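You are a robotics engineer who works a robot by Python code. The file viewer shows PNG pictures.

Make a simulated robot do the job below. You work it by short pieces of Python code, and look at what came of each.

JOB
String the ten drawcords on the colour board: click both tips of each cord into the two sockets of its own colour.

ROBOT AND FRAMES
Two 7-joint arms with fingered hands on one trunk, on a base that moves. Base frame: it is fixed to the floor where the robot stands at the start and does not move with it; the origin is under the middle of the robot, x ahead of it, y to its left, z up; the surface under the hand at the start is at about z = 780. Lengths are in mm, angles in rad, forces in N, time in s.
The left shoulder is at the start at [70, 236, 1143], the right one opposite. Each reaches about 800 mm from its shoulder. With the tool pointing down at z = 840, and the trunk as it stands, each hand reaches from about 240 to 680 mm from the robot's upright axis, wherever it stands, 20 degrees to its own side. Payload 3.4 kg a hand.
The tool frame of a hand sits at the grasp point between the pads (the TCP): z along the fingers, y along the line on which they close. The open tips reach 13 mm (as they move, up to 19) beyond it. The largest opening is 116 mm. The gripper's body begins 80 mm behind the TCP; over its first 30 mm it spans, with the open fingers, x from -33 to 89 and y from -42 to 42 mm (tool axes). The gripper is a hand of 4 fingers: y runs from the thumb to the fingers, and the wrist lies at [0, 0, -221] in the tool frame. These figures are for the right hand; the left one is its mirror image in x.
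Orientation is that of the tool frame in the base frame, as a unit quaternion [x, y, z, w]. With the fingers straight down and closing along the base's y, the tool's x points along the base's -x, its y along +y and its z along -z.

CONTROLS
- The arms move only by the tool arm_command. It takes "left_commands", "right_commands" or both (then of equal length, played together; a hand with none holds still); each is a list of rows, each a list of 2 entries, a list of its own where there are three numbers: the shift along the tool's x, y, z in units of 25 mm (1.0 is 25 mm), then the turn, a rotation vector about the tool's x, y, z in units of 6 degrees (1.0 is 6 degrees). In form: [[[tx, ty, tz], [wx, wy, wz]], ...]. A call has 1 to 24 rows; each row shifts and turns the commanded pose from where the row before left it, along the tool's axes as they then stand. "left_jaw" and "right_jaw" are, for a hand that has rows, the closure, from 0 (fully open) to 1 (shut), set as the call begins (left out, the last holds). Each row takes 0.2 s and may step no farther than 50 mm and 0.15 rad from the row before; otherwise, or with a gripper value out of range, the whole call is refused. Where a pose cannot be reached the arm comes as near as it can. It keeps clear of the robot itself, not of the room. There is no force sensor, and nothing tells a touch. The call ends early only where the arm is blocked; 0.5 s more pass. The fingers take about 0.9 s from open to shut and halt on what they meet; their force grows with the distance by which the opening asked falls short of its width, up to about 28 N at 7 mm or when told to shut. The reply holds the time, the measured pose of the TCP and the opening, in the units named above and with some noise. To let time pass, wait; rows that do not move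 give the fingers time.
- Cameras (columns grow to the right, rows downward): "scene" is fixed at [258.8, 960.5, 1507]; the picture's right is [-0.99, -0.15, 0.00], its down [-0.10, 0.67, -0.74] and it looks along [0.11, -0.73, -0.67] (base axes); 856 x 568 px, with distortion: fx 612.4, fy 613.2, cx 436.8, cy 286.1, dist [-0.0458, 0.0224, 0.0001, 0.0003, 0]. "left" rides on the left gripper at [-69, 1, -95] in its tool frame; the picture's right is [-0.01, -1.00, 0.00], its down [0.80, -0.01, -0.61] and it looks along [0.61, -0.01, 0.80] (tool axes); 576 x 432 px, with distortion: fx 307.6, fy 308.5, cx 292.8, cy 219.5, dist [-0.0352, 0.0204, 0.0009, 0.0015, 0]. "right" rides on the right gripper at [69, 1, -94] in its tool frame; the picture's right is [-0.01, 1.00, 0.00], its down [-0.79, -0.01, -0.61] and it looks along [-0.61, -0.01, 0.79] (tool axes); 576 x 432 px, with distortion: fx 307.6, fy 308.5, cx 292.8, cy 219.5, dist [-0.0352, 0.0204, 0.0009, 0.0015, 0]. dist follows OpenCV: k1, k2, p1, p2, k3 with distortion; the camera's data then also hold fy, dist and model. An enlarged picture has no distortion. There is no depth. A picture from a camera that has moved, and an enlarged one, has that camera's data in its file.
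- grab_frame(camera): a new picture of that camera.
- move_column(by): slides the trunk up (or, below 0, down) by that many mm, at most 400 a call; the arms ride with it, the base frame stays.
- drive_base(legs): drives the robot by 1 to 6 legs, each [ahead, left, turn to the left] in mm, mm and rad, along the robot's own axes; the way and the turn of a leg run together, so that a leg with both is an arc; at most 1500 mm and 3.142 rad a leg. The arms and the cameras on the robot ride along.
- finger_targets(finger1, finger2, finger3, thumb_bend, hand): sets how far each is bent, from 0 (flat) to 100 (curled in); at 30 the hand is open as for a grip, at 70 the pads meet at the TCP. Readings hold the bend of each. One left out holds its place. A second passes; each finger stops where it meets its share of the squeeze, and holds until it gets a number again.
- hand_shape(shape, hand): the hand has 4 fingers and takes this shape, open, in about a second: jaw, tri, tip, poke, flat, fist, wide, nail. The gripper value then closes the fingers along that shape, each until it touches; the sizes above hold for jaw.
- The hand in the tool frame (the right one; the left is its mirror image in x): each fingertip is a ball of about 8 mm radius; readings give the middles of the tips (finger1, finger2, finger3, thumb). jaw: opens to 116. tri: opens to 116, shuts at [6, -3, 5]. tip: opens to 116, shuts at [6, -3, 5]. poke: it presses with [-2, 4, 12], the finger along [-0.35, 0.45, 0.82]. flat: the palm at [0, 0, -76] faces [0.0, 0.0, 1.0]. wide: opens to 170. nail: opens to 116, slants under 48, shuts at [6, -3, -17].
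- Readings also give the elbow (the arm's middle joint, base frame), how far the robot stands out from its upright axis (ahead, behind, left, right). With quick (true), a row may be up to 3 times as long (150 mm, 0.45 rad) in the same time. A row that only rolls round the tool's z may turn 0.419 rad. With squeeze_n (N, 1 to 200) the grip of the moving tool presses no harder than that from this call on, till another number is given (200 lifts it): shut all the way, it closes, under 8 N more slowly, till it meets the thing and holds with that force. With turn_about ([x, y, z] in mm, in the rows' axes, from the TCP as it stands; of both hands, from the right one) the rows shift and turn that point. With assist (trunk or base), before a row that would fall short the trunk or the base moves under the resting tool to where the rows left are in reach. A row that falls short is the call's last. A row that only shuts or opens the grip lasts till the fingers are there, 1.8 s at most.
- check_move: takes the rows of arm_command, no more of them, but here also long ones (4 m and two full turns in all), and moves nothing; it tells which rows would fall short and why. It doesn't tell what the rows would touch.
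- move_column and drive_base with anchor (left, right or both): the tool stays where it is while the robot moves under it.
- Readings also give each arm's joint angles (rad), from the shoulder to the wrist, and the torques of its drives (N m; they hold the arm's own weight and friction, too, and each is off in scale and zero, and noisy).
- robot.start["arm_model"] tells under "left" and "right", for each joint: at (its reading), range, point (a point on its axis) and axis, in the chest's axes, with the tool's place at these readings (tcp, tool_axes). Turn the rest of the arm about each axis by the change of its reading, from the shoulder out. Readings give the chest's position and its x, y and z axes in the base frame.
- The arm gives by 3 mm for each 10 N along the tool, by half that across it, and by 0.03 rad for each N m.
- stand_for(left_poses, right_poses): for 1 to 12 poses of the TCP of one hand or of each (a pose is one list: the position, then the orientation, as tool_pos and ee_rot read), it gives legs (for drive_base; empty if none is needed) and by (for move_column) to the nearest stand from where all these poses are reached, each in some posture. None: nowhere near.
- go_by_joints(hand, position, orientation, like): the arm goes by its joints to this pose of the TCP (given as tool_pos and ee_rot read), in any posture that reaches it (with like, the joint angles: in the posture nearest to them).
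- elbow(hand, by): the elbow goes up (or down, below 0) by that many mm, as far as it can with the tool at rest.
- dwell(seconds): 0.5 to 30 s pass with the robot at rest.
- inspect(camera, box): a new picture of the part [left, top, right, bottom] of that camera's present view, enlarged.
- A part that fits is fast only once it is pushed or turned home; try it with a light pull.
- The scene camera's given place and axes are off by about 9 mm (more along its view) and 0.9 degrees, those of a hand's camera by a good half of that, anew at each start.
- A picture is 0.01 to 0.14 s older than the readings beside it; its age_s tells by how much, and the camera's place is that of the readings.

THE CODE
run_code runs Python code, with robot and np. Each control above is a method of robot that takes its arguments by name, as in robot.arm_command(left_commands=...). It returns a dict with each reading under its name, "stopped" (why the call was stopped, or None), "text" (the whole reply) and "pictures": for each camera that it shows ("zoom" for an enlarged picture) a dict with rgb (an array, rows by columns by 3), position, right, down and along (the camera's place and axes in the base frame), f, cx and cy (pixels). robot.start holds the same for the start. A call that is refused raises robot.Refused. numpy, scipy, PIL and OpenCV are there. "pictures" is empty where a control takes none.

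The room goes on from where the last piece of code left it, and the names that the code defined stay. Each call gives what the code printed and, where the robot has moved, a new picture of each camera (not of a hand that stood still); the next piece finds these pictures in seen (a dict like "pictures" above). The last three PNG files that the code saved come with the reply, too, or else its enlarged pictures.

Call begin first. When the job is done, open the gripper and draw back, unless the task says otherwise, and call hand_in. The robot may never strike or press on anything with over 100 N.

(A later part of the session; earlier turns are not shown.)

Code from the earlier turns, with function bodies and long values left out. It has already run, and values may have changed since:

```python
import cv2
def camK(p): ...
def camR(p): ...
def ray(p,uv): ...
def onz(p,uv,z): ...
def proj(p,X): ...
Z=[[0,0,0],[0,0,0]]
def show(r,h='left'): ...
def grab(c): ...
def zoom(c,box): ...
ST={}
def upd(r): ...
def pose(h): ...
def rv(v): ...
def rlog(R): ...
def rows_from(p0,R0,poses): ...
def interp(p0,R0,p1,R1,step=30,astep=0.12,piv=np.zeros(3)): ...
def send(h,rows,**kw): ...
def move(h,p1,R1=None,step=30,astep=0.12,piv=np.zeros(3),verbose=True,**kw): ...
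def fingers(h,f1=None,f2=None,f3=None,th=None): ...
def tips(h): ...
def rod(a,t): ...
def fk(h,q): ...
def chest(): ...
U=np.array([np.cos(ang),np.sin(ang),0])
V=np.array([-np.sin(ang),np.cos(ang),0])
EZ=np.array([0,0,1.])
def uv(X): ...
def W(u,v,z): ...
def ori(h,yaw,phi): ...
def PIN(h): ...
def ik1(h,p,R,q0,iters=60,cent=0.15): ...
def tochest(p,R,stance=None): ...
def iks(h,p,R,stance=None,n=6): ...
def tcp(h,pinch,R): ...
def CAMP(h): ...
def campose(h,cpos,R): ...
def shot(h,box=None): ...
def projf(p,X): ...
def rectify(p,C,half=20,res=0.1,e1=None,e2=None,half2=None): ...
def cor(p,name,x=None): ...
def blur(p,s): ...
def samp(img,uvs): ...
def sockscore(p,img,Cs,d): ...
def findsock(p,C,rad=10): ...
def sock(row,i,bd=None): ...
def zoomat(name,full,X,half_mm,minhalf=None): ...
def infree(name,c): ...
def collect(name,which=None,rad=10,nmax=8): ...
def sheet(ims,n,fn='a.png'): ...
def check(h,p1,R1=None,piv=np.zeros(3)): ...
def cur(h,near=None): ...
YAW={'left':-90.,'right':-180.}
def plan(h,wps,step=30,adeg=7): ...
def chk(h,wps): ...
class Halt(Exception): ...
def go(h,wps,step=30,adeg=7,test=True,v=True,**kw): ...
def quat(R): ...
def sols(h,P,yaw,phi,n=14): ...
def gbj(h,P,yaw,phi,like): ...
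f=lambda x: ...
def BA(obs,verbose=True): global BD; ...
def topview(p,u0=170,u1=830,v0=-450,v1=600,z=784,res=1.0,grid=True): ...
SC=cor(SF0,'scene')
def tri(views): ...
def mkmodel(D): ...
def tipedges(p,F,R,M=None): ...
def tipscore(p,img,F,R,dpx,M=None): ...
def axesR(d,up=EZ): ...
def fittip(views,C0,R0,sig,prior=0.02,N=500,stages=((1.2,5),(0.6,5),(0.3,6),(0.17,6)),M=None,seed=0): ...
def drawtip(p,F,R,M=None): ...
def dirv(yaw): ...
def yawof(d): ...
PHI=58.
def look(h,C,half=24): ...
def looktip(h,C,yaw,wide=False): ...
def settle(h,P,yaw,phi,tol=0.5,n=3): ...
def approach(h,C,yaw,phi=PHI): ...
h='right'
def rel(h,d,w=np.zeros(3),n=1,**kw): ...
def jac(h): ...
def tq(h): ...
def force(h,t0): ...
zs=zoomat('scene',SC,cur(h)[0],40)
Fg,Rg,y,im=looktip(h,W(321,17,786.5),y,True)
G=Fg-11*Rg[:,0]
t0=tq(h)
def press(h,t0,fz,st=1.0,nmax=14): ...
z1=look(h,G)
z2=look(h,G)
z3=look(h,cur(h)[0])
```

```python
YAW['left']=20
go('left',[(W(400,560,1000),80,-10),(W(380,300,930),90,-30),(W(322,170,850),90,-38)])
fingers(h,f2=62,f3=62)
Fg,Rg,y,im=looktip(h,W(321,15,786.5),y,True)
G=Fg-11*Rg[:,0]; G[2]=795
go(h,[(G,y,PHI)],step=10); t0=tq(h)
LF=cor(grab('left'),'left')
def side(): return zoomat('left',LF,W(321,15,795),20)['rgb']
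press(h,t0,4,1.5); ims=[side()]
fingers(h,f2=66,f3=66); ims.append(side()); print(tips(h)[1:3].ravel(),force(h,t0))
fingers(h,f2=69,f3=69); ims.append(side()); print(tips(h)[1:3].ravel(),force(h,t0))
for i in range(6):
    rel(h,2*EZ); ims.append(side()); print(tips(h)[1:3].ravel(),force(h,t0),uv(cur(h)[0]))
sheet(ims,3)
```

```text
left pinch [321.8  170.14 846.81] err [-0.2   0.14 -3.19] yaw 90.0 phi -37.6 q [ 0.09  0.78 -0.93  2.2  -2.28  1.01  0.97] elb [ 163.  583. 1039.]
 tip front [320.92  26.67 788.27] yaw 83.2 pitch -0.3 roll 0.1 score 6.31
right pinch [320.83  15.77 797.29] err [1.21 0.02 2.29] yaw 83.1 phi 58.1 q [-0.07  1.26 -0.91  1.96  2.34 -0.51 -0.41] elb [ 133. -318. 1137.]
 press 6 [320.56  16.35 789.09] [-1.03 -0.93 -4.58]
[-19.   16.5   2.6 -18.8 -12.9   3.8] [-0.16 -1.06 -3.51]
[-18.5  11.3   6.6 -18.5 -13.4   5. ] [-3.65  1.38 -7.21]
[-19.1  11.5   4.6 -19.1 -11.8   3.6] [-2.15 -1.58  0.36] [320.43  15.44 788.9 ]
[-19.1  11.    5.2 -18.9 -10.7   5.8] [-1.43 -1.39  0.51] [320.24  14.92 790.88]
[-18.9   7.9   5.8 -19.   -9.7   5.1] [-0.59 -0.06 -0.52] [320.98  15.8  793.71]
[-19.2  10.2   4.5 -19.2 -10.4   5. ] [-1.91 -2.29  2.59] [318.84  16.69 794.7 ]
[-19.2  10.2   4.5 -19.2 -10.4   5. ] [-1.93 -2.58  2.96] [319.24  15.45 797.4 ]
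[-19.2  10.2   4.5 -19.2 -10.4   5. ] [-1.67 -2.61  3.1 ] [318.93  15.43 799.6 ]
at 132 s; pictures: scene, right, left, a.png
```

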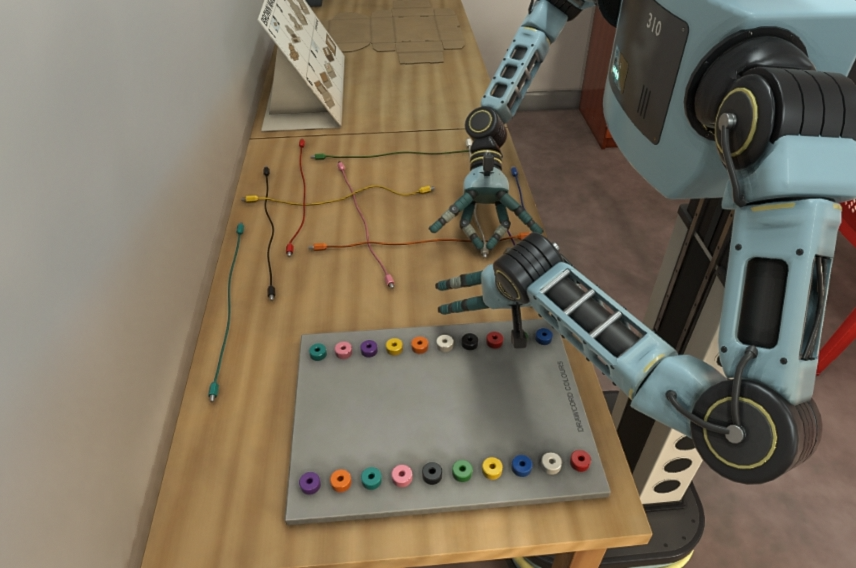

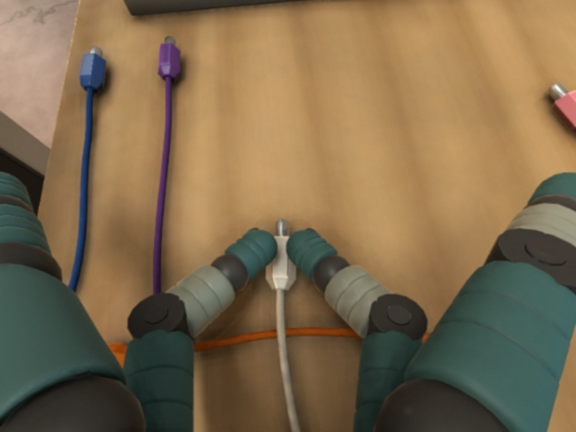

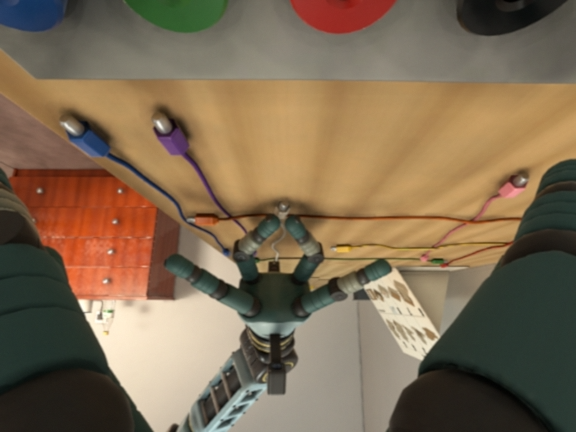

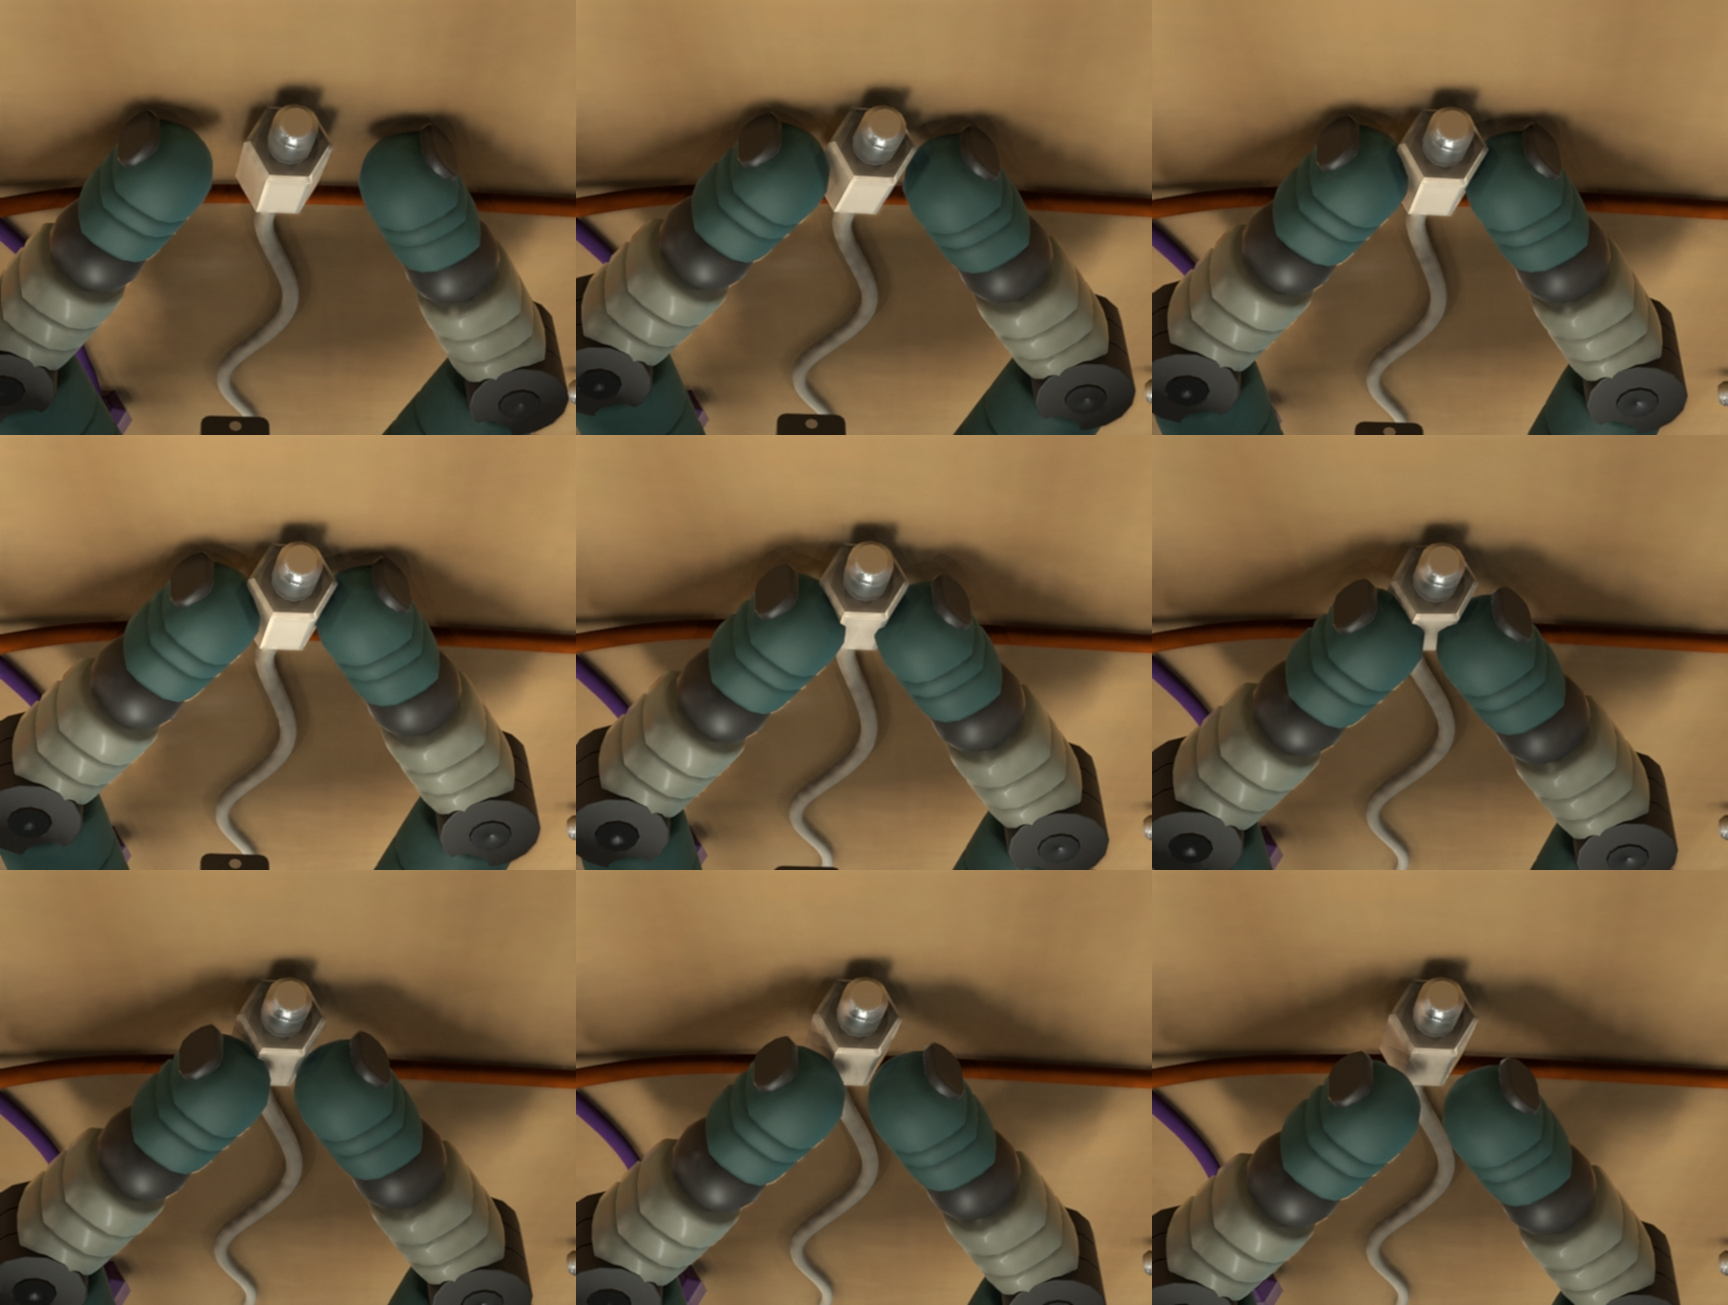

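```python
go(h,[(W(321,15,840),y,30),(W(321,15,830),y,0)])
upd(robot.hand_shape(shape='nail',hand=h))
upd(robot.arm_command(right_commands=[Z],right_jaw=1-25/116)); print(tips(h),ST[h+'_gripper_width'])
Fg,Rg,y,im=looktip(h,W(321,16,786.5),y,True)
G=Fg-10*Rg[:,0]; G[2]=794-22
go(h,[(G,y,0)],step=10); t0=tq(h)
def side(half=20): return np.rot90(zoomat('left',LF,W(321,15,795),half)['rgb'],2)[40:400,90:490]
ims=[side()]
press(h,t0,3,1.5); ims.append(side()); print(tips(h).ravel())
upd(robot.arm_command(right_commands=[Z],right_jaw=1.0,squeeze_n=5)); ims.append(side()); print(tips(h).ravel(),force(h,t0))
rel(h,8*EZ); ims.append(side()); print(tips(h).ravel())
rel(h,8*EZ); ims.append(side()); print(tips(h).ravel())
upd(robot.dwell(seconds=3)); ims.append(side()); print(tips(h).ravel())
sheet(ims,3)
```

```text
right pinch [321.79  17.31 829.93] err [ 0.79  2.31 -0.07] yaw 83.1 phi -0.1 q [ 0.48  0.85 -1.25  2.29  0.71 -1.59  1.43] elb [ 229. -252. 1073.]
[[ 18.7  20.1 -17.3]
 [-19.   21.8 -17.6]
 [-19.5 -19.3 -17.1]
 [ 19.3 -20.3 -17.7]] 23.9
 tip front [320.14  26.49 787.86] yaw 81.9 pitch -0.2 roll 0.5 score 5.98
right pinch [319.06  15.36 772.8 ] err [ 0.34 -1.23  0.8 ] yaw 82.0 phi -0.3 q [ 0.41  0.81 -1.3   2.13  0.61 -1.46  1.41] elb [ 215. -245. 1057.]
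 press 4 [318.98  15.49 767.68] [-0.32  0.12 -3.28]
[ 18.7  20.1 -17.3 -18.8  20.9 -16.9 -19.5 -19.3 -17.1  19.2 -21.5 -17.4]
[ 18.8  10.9 -18.2 -18.3  13.9 -17.3 -18.6 -12.3 -16.9  19.2 -10.1 -17.6] [ 0.3  -0.06 -1.45]
[ 18.7   7.1 -18.6 -19.2   9.1 -20.2 -19.5  -7.7 -20.   18.8  -6.1 -18.7]
[ 19.1   7.1 -17.8 -19.1   8.  -19.2 -19.4  -6.5 -19.2  18.2  -5.1 -18.3]
[ 19.1   7.1 -17.8 -19.1   8.  -19.2 -19.4  -6.5 -19.2  18.2  -5.1 -18.3]
at 147 s; pictures: scene, right, a.png
```

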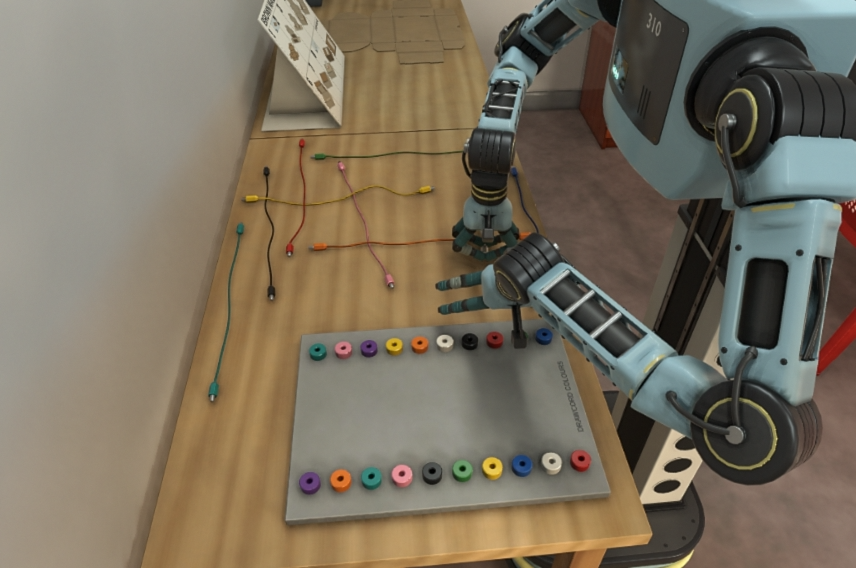

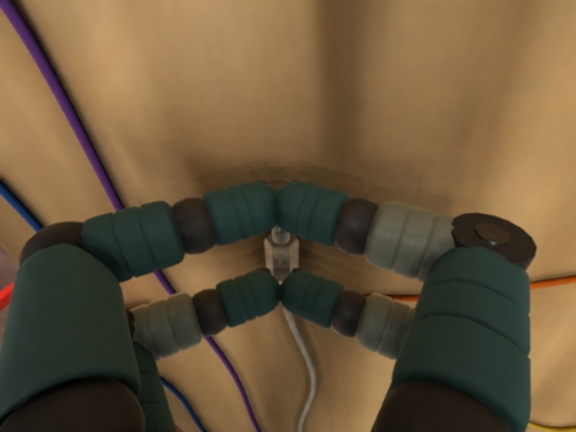

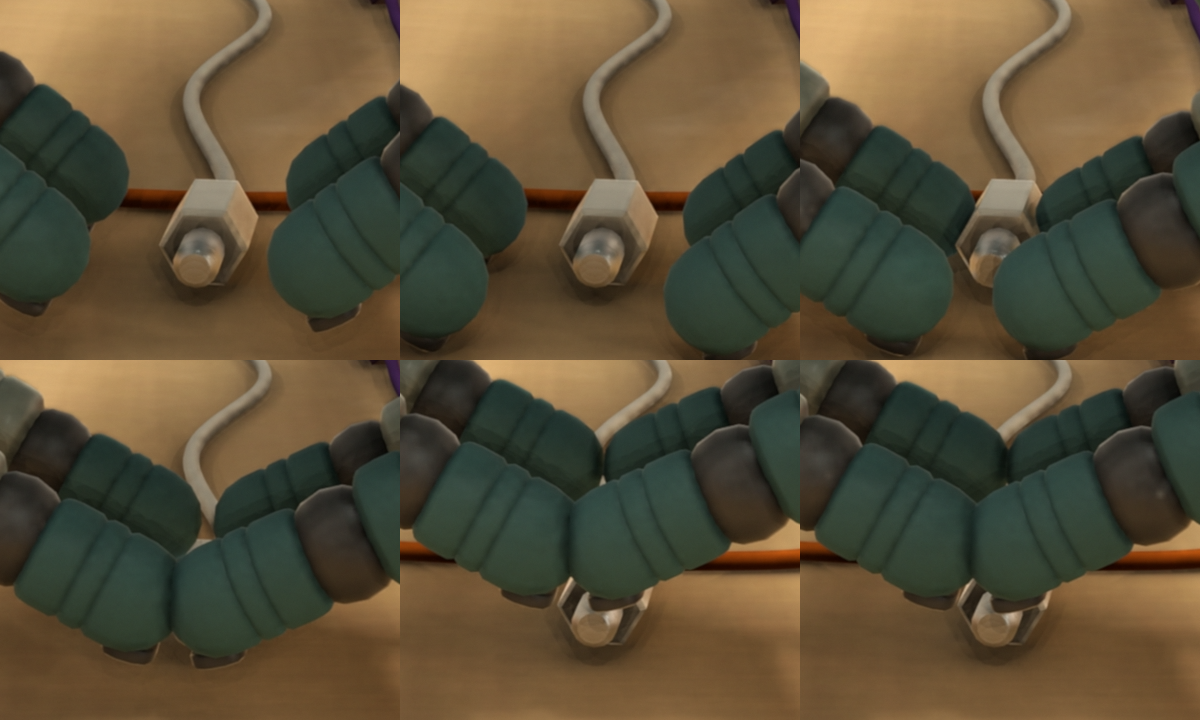

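```python
rel(h,30*EZ,n=3)
upd(robot.hand_shape(shape='jaw',hand=h))
fingers(h,0,62,62,0); fingers(h,0,62,62,0)
go(h,[(W(321,15,830),y,0),(W(321,15,815),y,PHI)],squeeze_n=2)
Fg,Rg,y,im=looktip(h,W(321,16,786.5),y,True)
G=Fg-10*Rg[:,0]; G[2]=794
go(h,[(G,y,PHI)],step=10); t0=tq(h)
press(h,t0,1.5,1.0); ims=[side()]
fingers(h,f2=72,f3=72); ims.append(side()); print(tips(h)[1:3].ravel(),force(h,t0))
upd(robot.dwell(seconds=1)); ims.append(side()); print(tips(h)[1:3].ravel(),force(h,t0))
rel(h,8*EZ); ims.append(side()); print(tips(h)[1:3].ravel())
upd(robot.dwell(seconds=1)); ims.append(side()); print(tips(h)[1:3].ravel())
upd(robot.dwell(seconds=5)); ims.append(side()); print(tips(h)[1:3].ravel())
sheet(ims,3)
```

```text
right pinch [321.57  13.69 815.47] err [ 0.57 -1.31  0.47] yaw 81.8 phi 58.3 q [-0.02  1.34 -0.98  2.03  2.44 -0.45 -0.44] elb [ 136. -327. 1159.]
 tip front [320.08  25.22 787.86] yaw 82.2 pitch -0.1 roll 0.1 score 6.27
right pinch [319.55  16.54 793.61] err [ 0.82  1.23 -0.39] yaw 82.0 phi 57.9 q [ 0.03  1.28 -1.05  1.96  2.44 -0.46 -0.47] elb [ 140. -320. 1144.]
 press 3 [318.2   16.69 791.61] [-0.72 -0.19 -3.52]
[-18.7  32.9   9.8 -18.7 -30.1   9.1] [-0.36 -1.45 -2.02]
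[-18.7  32.9   9.8 -18.7 -30.1   9.1] [-0.39 -1.22 -2.14]
[-18.7  32.9   9.8 -19.4 -29.   10.2]
[-18.7  32.9   9.8 -19.4 -29.   10.2]
[-18.7  32.9   9.8 -19.4 -29.   10.2]
at 165 s; pictures: scene, right, a.png
```

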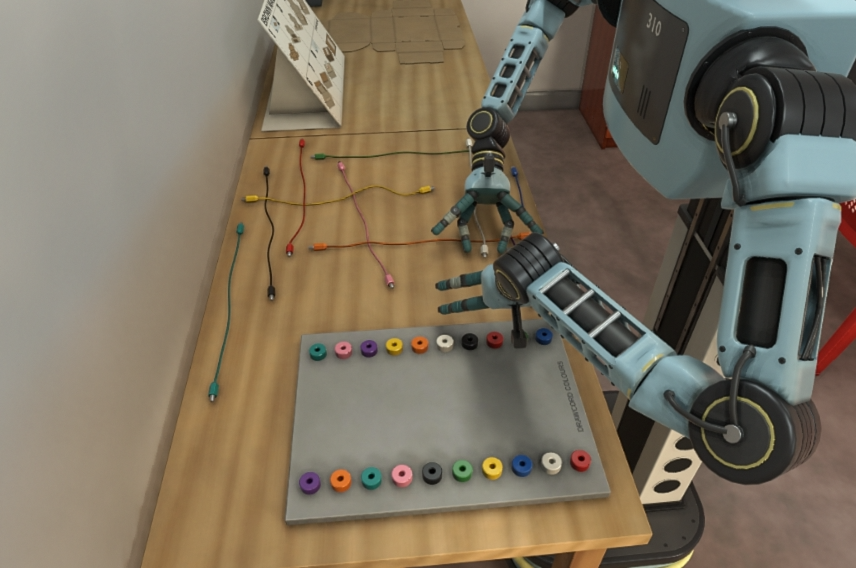

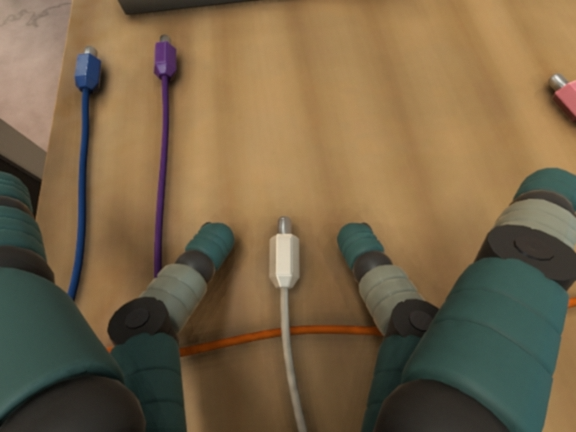

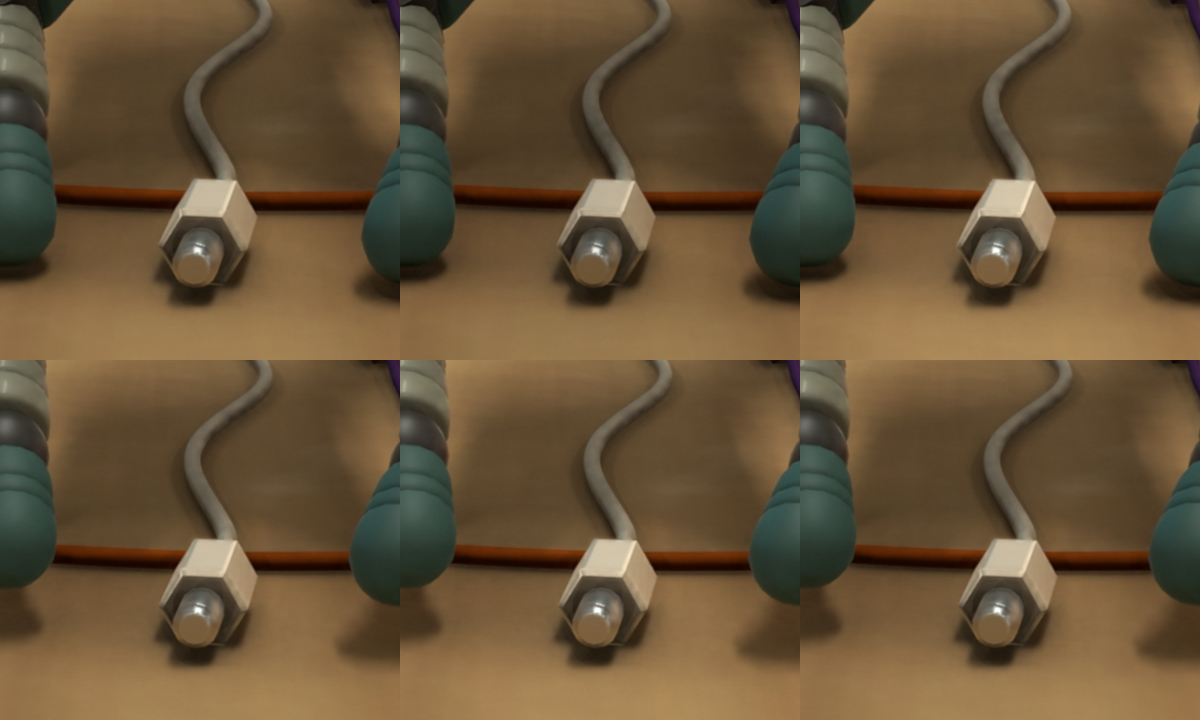

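```python
upd(robot.arm_command(right_commands=[Z],squeeze_n=200))
fingers(h,0,63,63,0); print(tips(h).ravel())
Fg,Rg,y,im=looktip(h,W(321,16,786.5),y)
G=Fg-10*Rg[:,0]; G[2]=792
go(h,[(G,y,PHI)],step=10); t0=tq(h)
press(h,t0,1.5,0.7); ims=[side()]
fingers(h,f2=66.8,f3=66.8); ims.append(side()); print(tips(h)[1:3].ravel(),force(h,t0))
upd(robot.dwell(seconds=1)); ims.append(side()); print(tips(h)[1:3].ravel(),force(h,t0))
rel(h,8*EZ); ims.append(side()); print(tips(h)[1:3].ravel())
upd(robot.dwell(seconds=1)); ims.append(side()); print(tips(h)[1:3].ravel())
upd(robot.dwell(seconds=5)); ims.append(side()); print(tips(h)[1:3].ravel())
sheet(ims,3)
```

```text
[ 19.   92.6 -12.1 -19.5  18.8   5.  -19.2 -19.    4.7  18.5 -92.3 -11.1]
 tip front [321.28  25.18 787.62] yaw 82.2 pitch -0.4 roll 0.0 score 6.38
right pinch [319.66  16.08 790.26] err [-0.27  0.81 -1.74] yaw 82.7 phi 58.4 q [ 0.02  1.27 -1.03  1.94  2.44 -0.48 -0.5 ] elb [ 140. -318. 1141.]
 press 1 [319.62  15.78 790.36] [ 1.22  2.52 -3.24]
[-19.2  14.4   5.  -19.  -14.4   4.5] [ 0.89  1.21 -1.45]
[-19.2  14.4   5.  -19.  -14.4   4.5] [ 0.77  1.57 -1.86]
[-19.2  14.4   5.  -19.  -14.4   4.5]
[-19.2  14.4   5.  -19.  -14.4   4.5]
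[-19.2  14.4   5.  -19.  -14.4   4.5]
at 176 s; pictures: scene, right, a.png
```

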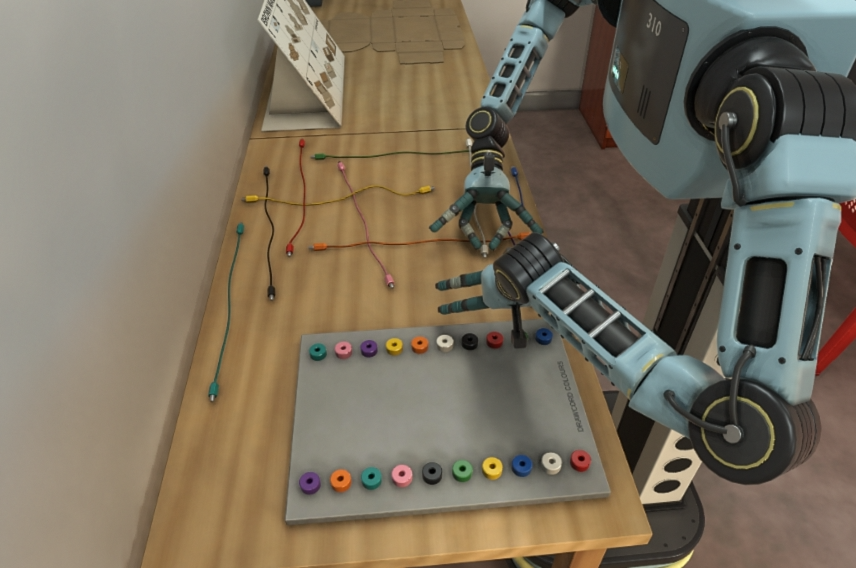

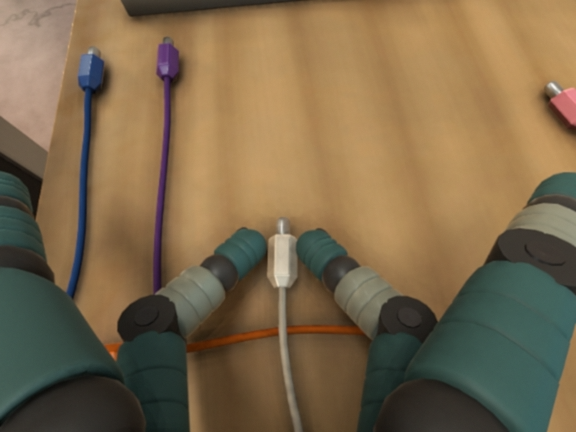

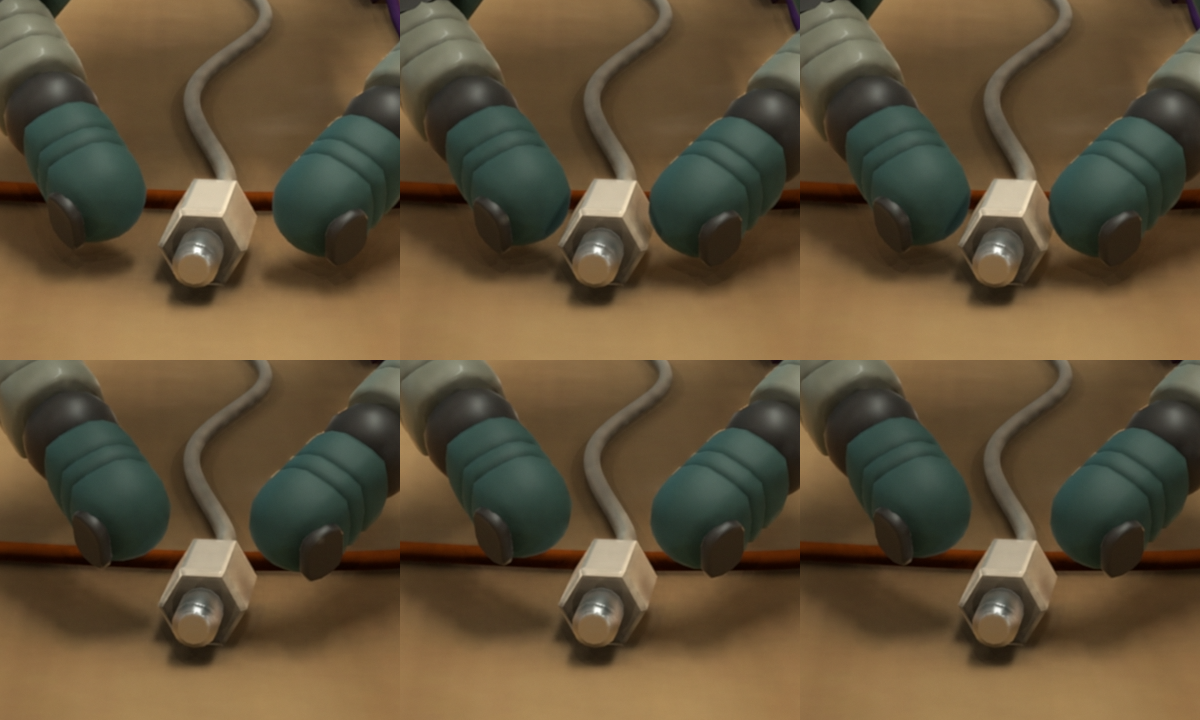

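```python
ims=[]
for b in (67.5,68.3):
    fingers(h,f2=64,f3=64)
    Fg,Rg,y,im=looktip(h,W(321,16,786.5),y)
    G=Fg-10*Rg[:,0]; G[2]=793
    go(h,[(G,y,PHI)],step=10); t0=tq(h)
    press(h,t0,7,1.0); rel(h,1*EZ)
    fingers(h,f2=b,f3=b); ims.append(side()); print(tips(h)[1:3].ravel(),force(h,t0))
    rel(h,8*EZ); ims.append(side()); print(tips(h)[1:3].ravel())
    upd(robot.dwell(seconds=2)); ims.append(side()); print(tips(h)[1:3].ravel())
sheet(ims,3)
```

```text
tip front [319.66  25.69 787.11] yaw 82.3 pitch -0.5 roll 0.1 score 6.57
right pinch [317.63  16.89 793.4 ] err [-0.68  1.11  0.4 ] yaw 82.4 phi 58.1 q [ 0.02  1.28 -1.04  1.96  2.43 -0.46 -0.48] elb [ 140. -320. 1143.]
 press 8 [317.08  15.65 788.61] [  2.03   1.82 -10.41]
[-18.5  14.1   4.5 -19.  -13.2   3.8] [ 1.42  1.26 -6.72]
[-19.7  12.1   5.1 -19.7  -7.9   6. ]
[-19.7  12.1   5.1 -19.1 -11.8   4.2]
 tip front [321.46  26.27 787.27] yaw 81.1 pitch -0.5 roll 0.5 score 5.98
right pinch [319.74  16.5  791.4 ] err [-0.19  0.12 -1.6 ] yaw 81.1 phi 58.0 q [ 0.01  1.28 -1.03  1.96  2.44 -0.45 -0.47] elb [ 140. -319. 1142.]
 press 7 [320.06  15.78 788.01] [-0.38  1.06 -8.35]
[-18.6  13.7   5.8 -18.9 -12.9   6.4] [-1.58  0.58 -8.58]
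[-18.7  16.7   7.9 -19.4 -15.7   8. ]
[-18.7  16.7   7.9 -19.4 -15.3   8.3]
at 197 s; pictures: scene, right, a.png
```

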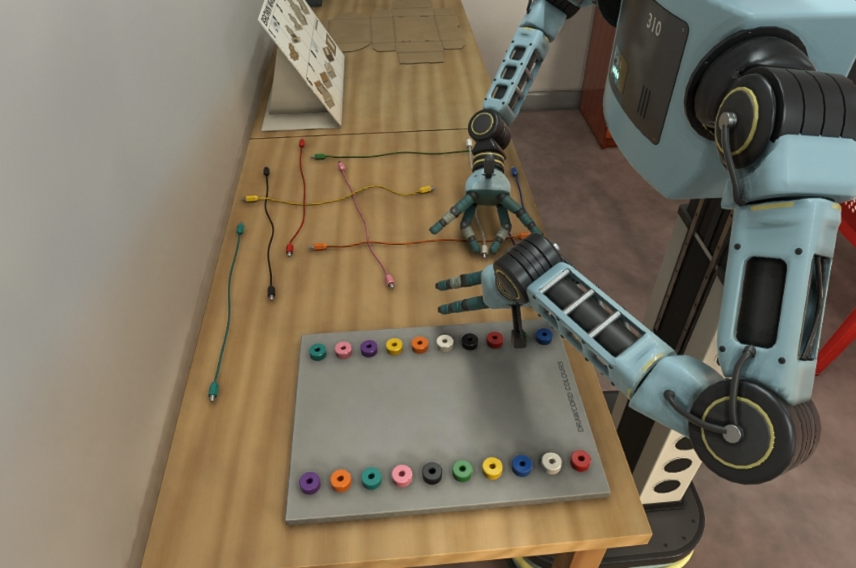

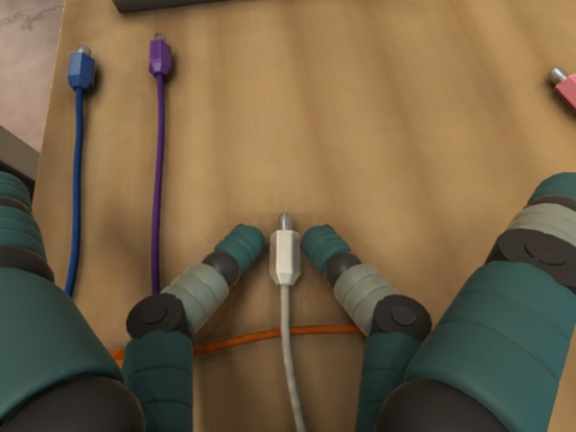

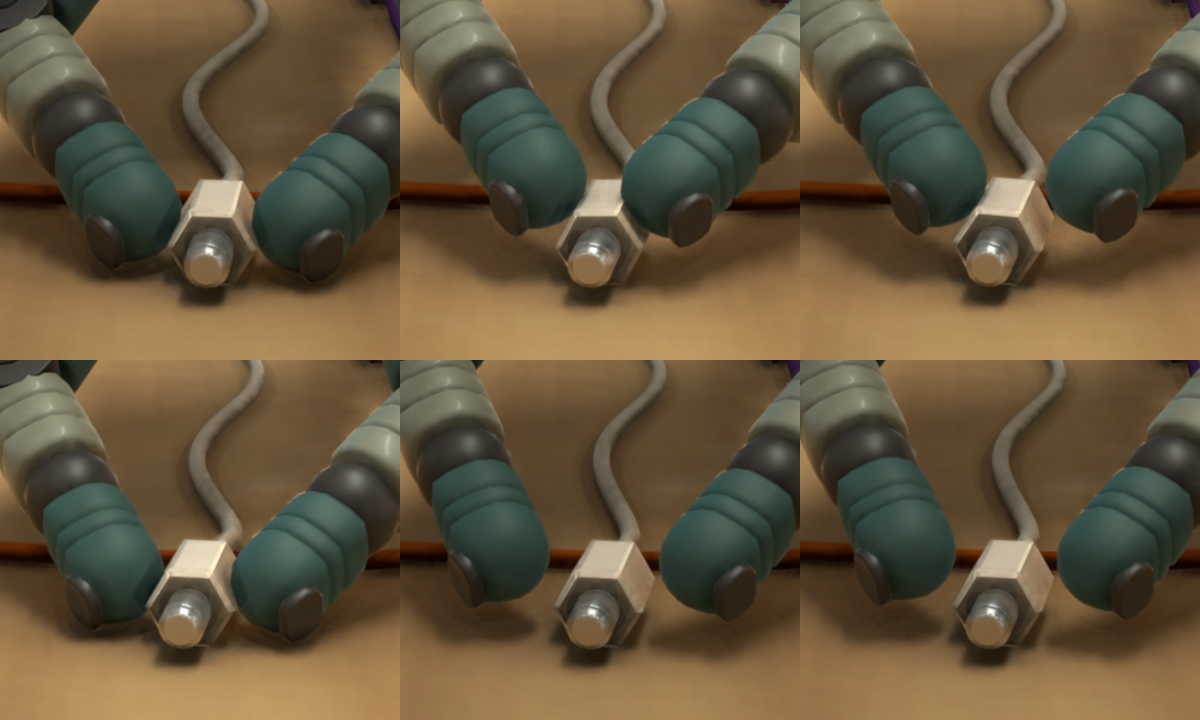

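```python
rel(h,15*EZ,n=2)
fingers(h,f2=70,f3=45); print(tips(h)[1:3].ravel())
Fg,Rg,y,im=looktip(h,W(321,16,786.5),y)
def ftip(h,i): p,R=pose(h); return p+R@tips(h)[i]
off=ftip(h,1)-cur(h)[0]
G=Fg-10*Rg[:,0]; G[2]=804
go(h,[(G-off,y,PHI)],step=10); t0=tq(h)
press(h,t0,5,1.0); ims=[side()]; print(uv(ftip(h,1)))
def ftscene(C,yaw):
    zs=zoomat('left',LF,C,25); F,R,sc,mu=fittip([zs],C,axesR(dirv(yaw)),[3,2,0.1,20,1,5]); return uv(F),mu[3]
print(ftscene(W(321,16,786),y))
for i in range(4):
    rel(h,3*Rg[:,0]); print(uv(ftip(h,1)),force(h,t0))
ims.append(side()); print(ftscene(W(321,26,786),y))
upd(robot.dwell(seconds=3)); print(force(h,t0))
for i in range(4):
    rel(h,-3*Rg[:,0]); print(uv(ftip(h,1)),force(h,t0))
ims.append(side()); print(ftscene(W(321,16,786),y))
sheet(ims,3)
```

```text
[-19.    7.2   4.2 -19.5 -42.3   4. ]
 tip front [321.82  27.03 787.58] yaw 81.5 pitch -0.4 roll 0.3 score 4.90
right pinch [313.34  16.7  803.9 ] err [ 0.07 -1.8   0.01] yaw 81.0 phi 58.0 q [-0.03  1.32 -1.01  2.02  2.46 -0.42 -0.49] elb [ 140. -324. 1152.]
 press 6 [313.63  16.87 799.19] [-1.83 -0.8  -7.34]
[321.    15.44 799.87]
(array([322.32,  29.14, 786.06]), np.float64(-0.8163297315026419))
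[320.32  18.09 799.7 ] [-2.58 -1.32 -8.76]
[324.89  20.86 799.26] [-0.51  0.44 -5.04]
[320.84  22.9  799.47] [ 0.42 -0.02 -1.3 ]
[319.95  29.75 796.83] [-1.09 -0.47 -0.88]
(array([320.41,  40.6 , 785.86]), np.float64(3.537559962934024))
[-0.5  -0.53  0.77]
[322.79  24.35 798.86] [-1.29 -2.08  2.13]
[322.94  23.29 797.07] [-1.27 -2.31  0.9 ]
[322.26  16.93 797.42] [-1.51 -2.62  1.87]
[321.13  14.75 799.11] [-0.74 -1.64  1.01]
(array([317.29,  21.87, 786.01]), np.float64(16.3214471818048))
at 212 s; pictures: scene, right, a.png
```

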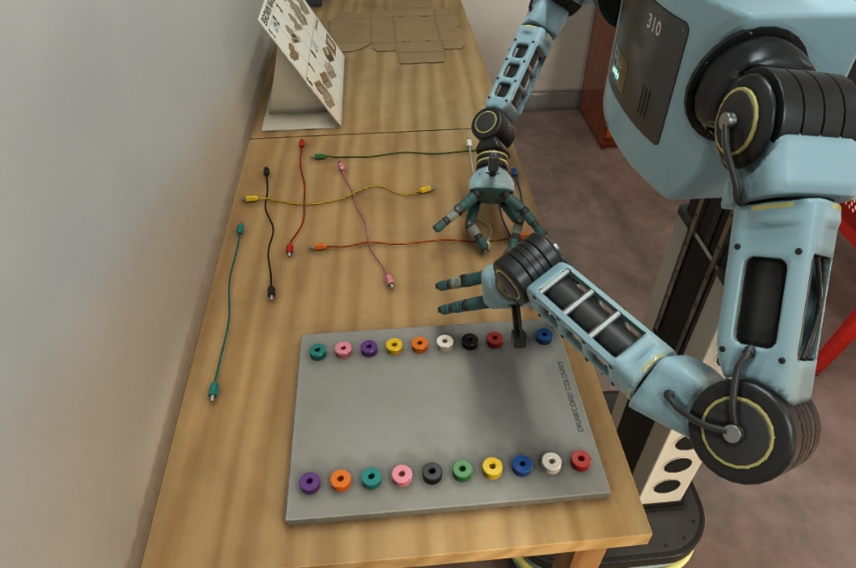

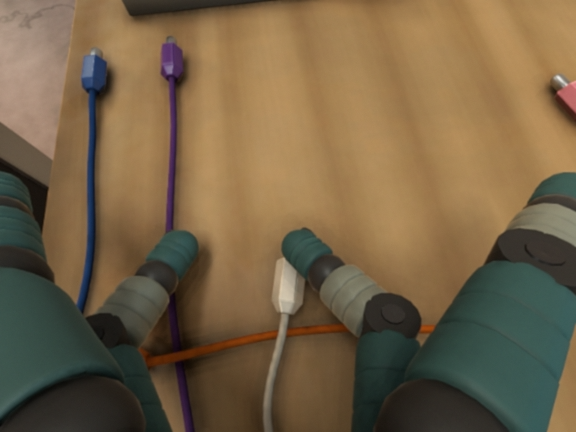

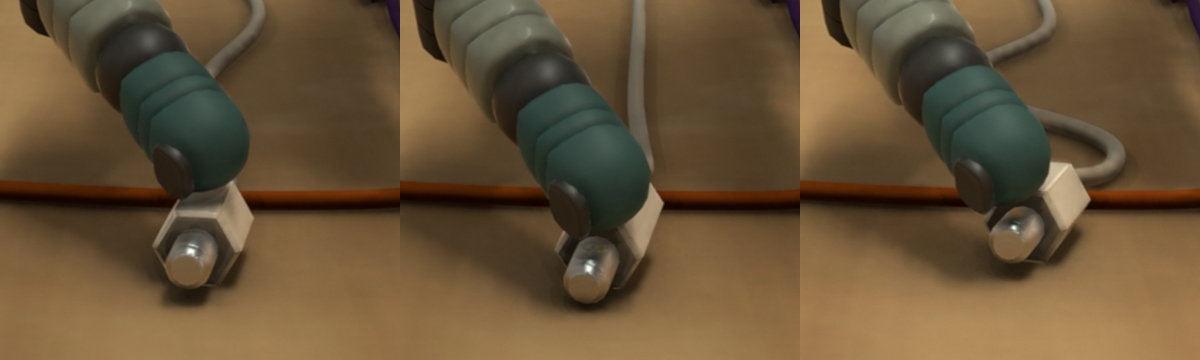

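```python
rel(h,25*EZ,n=2)
fingers(h,f2=62,f3=62)
Fg,Rg,y,im=looktip(h,W(317,12,786.5),y-12,True)
upd(robot.hand_shape(shape='jaw',hand=h))
upd(robot.arm_command(right_commands=[Z],right_jaw=1-20/116))
G=Fg-10*Rg[:,0]; G[2]=793
go(h,[(G,y,PHI)],step=10); t0=tq(h)
f=press(h,t0,6,1.0); rel(h,(-f[2]/3.3-0.2)*EZ); print(force(h,t0),uv(cur(h)[0]))
upd(robot.arm_command(right_commands=[Z],right_jaw=1.0,squeeze_n=4)); print(tips(h)[1:3].ravel(),ST['clock'])
upd(robot.dwell(seconds=1)); print(tips(h)[1:3].ravel(),ST['clock'])
ims=[side()]
rel(h,8*EZ); ims.append(side()); print(tips(h)[1:3].ravel(),ST['clock'])
for d in (0.5,1,2,4):
    upd(robot.dwell(seconds=d)); ims.append(side()); print(tips(h)[1:3].ravel(),ST['clock'])
sheet(ims,3)
```

```text
tip front [316.34  14.58 788.93] yaw 74.3 pitch 0.9 roll -0.2 score 5.85
right pinch [312.91   5.3  791.91] err [-0.73  0.34 -1.09] yaw 74.5 phi 57.9 q [-0.19  1.32 -0.9   2.    2.64 -0.35 -0.66] elb [ 126. -325. 1156.]
 press 6 [314.82   4.99 788.92] [-0.17  0.15 -6.28]
[-1.45 -2.45 -0.69] [314.51   5.04 788.93]
[-19.3  13.7   4.8 -18.8 -10.6   5.7] 223.1
[-19.3  13.7   4.8 -18.8 -10.6   5.7] 224.1
[-19.    7.7   2.9 -19.3  -4.4   2.6] 224.8
[-19.    7.7   2.9 -19.3  -4.4   2.6] 225.4
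[-19.    7.7   2.9 -19.3  -4.4   2.6] 226.4
[-19.    7.7   2.9 -19.3  -4.4   2.6] 228.4
[-19.    7.7   2.9 -19.3  -4.4   2.6] 232.4
at 232 s; pictures: scene, right, a.png
```

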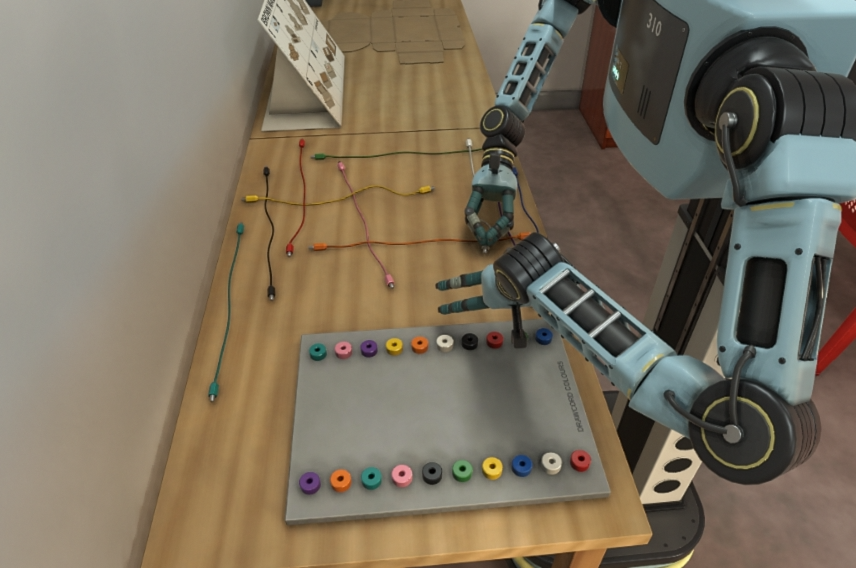

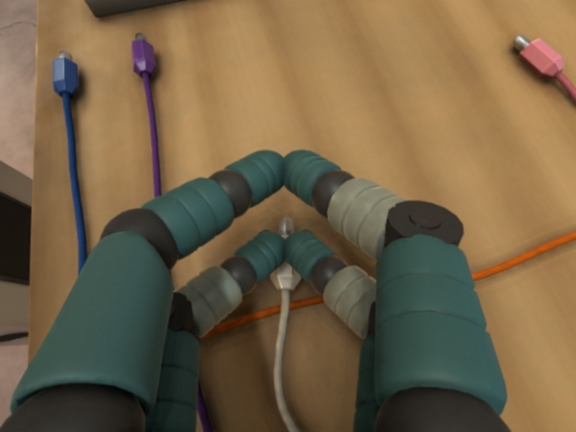

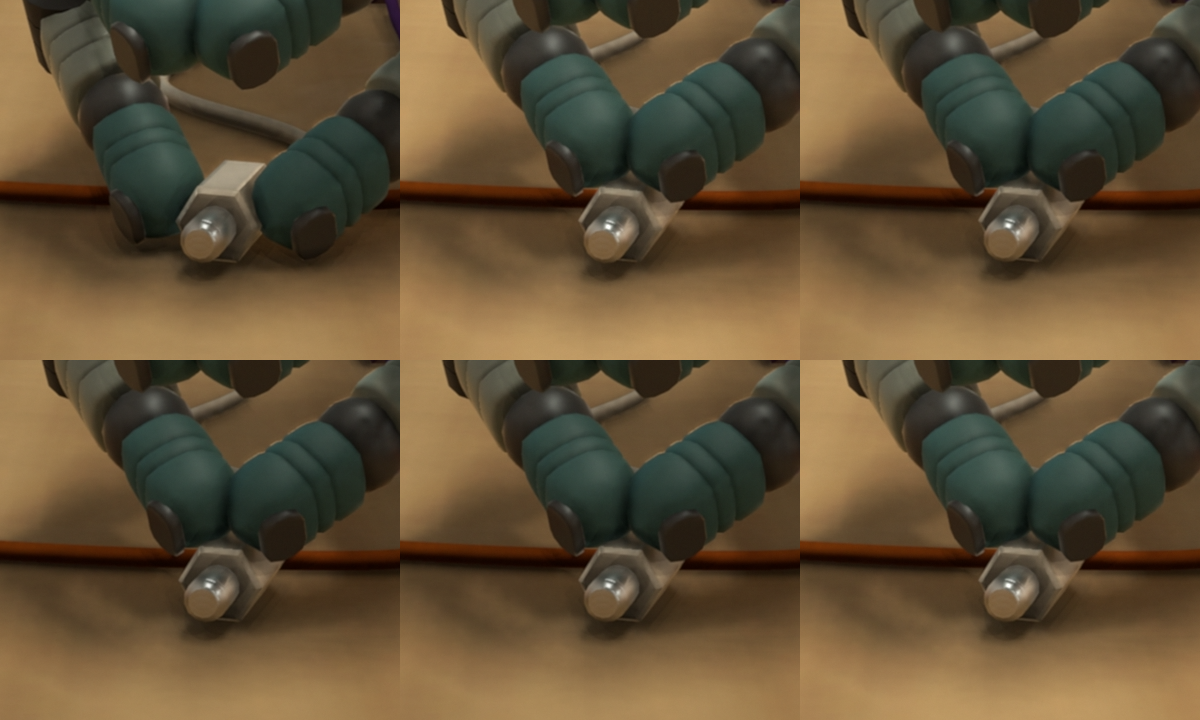

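```python
upd(robot.arm_command(right_commands=[Z],right_jaw=1-20/116,squeeze_n=200))
rel('left',70*V+10*EZ,n=3)
Fg,Rg,y,im=looktip(h,W(314,5,786.5),y,True)
G=Fg-10*Rg[:,0]; G[2]=793
go(h,[(G,y,PHI)],step=10); t0=tq(h)
f=press(h,t0,6,1.0); rel(h,(-f[2]/3.3-0.2)*EZ)
upd(robot.arm_command(right_commands=[Z],right_jaw=1.0,squeeze_n=12)); print(tips(h)[1:3].ravel(),ST['clock'])
rel(h,60*V+8*U,w=np.radians(90-y)*EZ,n=6); print(tips(h)[1:3].ravel(),force(h,t0)); y=90
im0=look(h,cur(h)[0])['rgb']
upd(robot.arm_command(right_commands=[Z],right_jaw=1-20/116,squeeze_n=200))
rel(h,30*EZ,n=2)
Fg,Rg,y,im=looktip(h,W(322,65,786.5),y,True)
sheet([im0,im],2)
```

```text
tip front [318.76  12.71 788.68] yaw 74.4 pitch -0.1 roll -0.1 score 5.75
right pinch [316.     0.82 791.57] err [-0.07 -2.26 -1.43] yaw 74.4 phi 58.3 q [-0.33  1.29 -0.74  1.99  2.57 -0.39 -0.61] elb [ 115. -320. 1149.]
 press 7 [315.15   1.78 788.03] [-1.54 -1.42 -6.93]
[-19.4   9.6   3.8 -19.6 -12.9   4.7] 240.1
[-19.4   9.6   3.8 -19.6 -12.9   4.7] [ 2.78  8.5  -9.83]
 tip front [322.9   67.25 787.42] yaw 86.2 pitch 0.2 roll -0.1 score 6.53
at 244 s; pictures: scene, right, left, a.png
```

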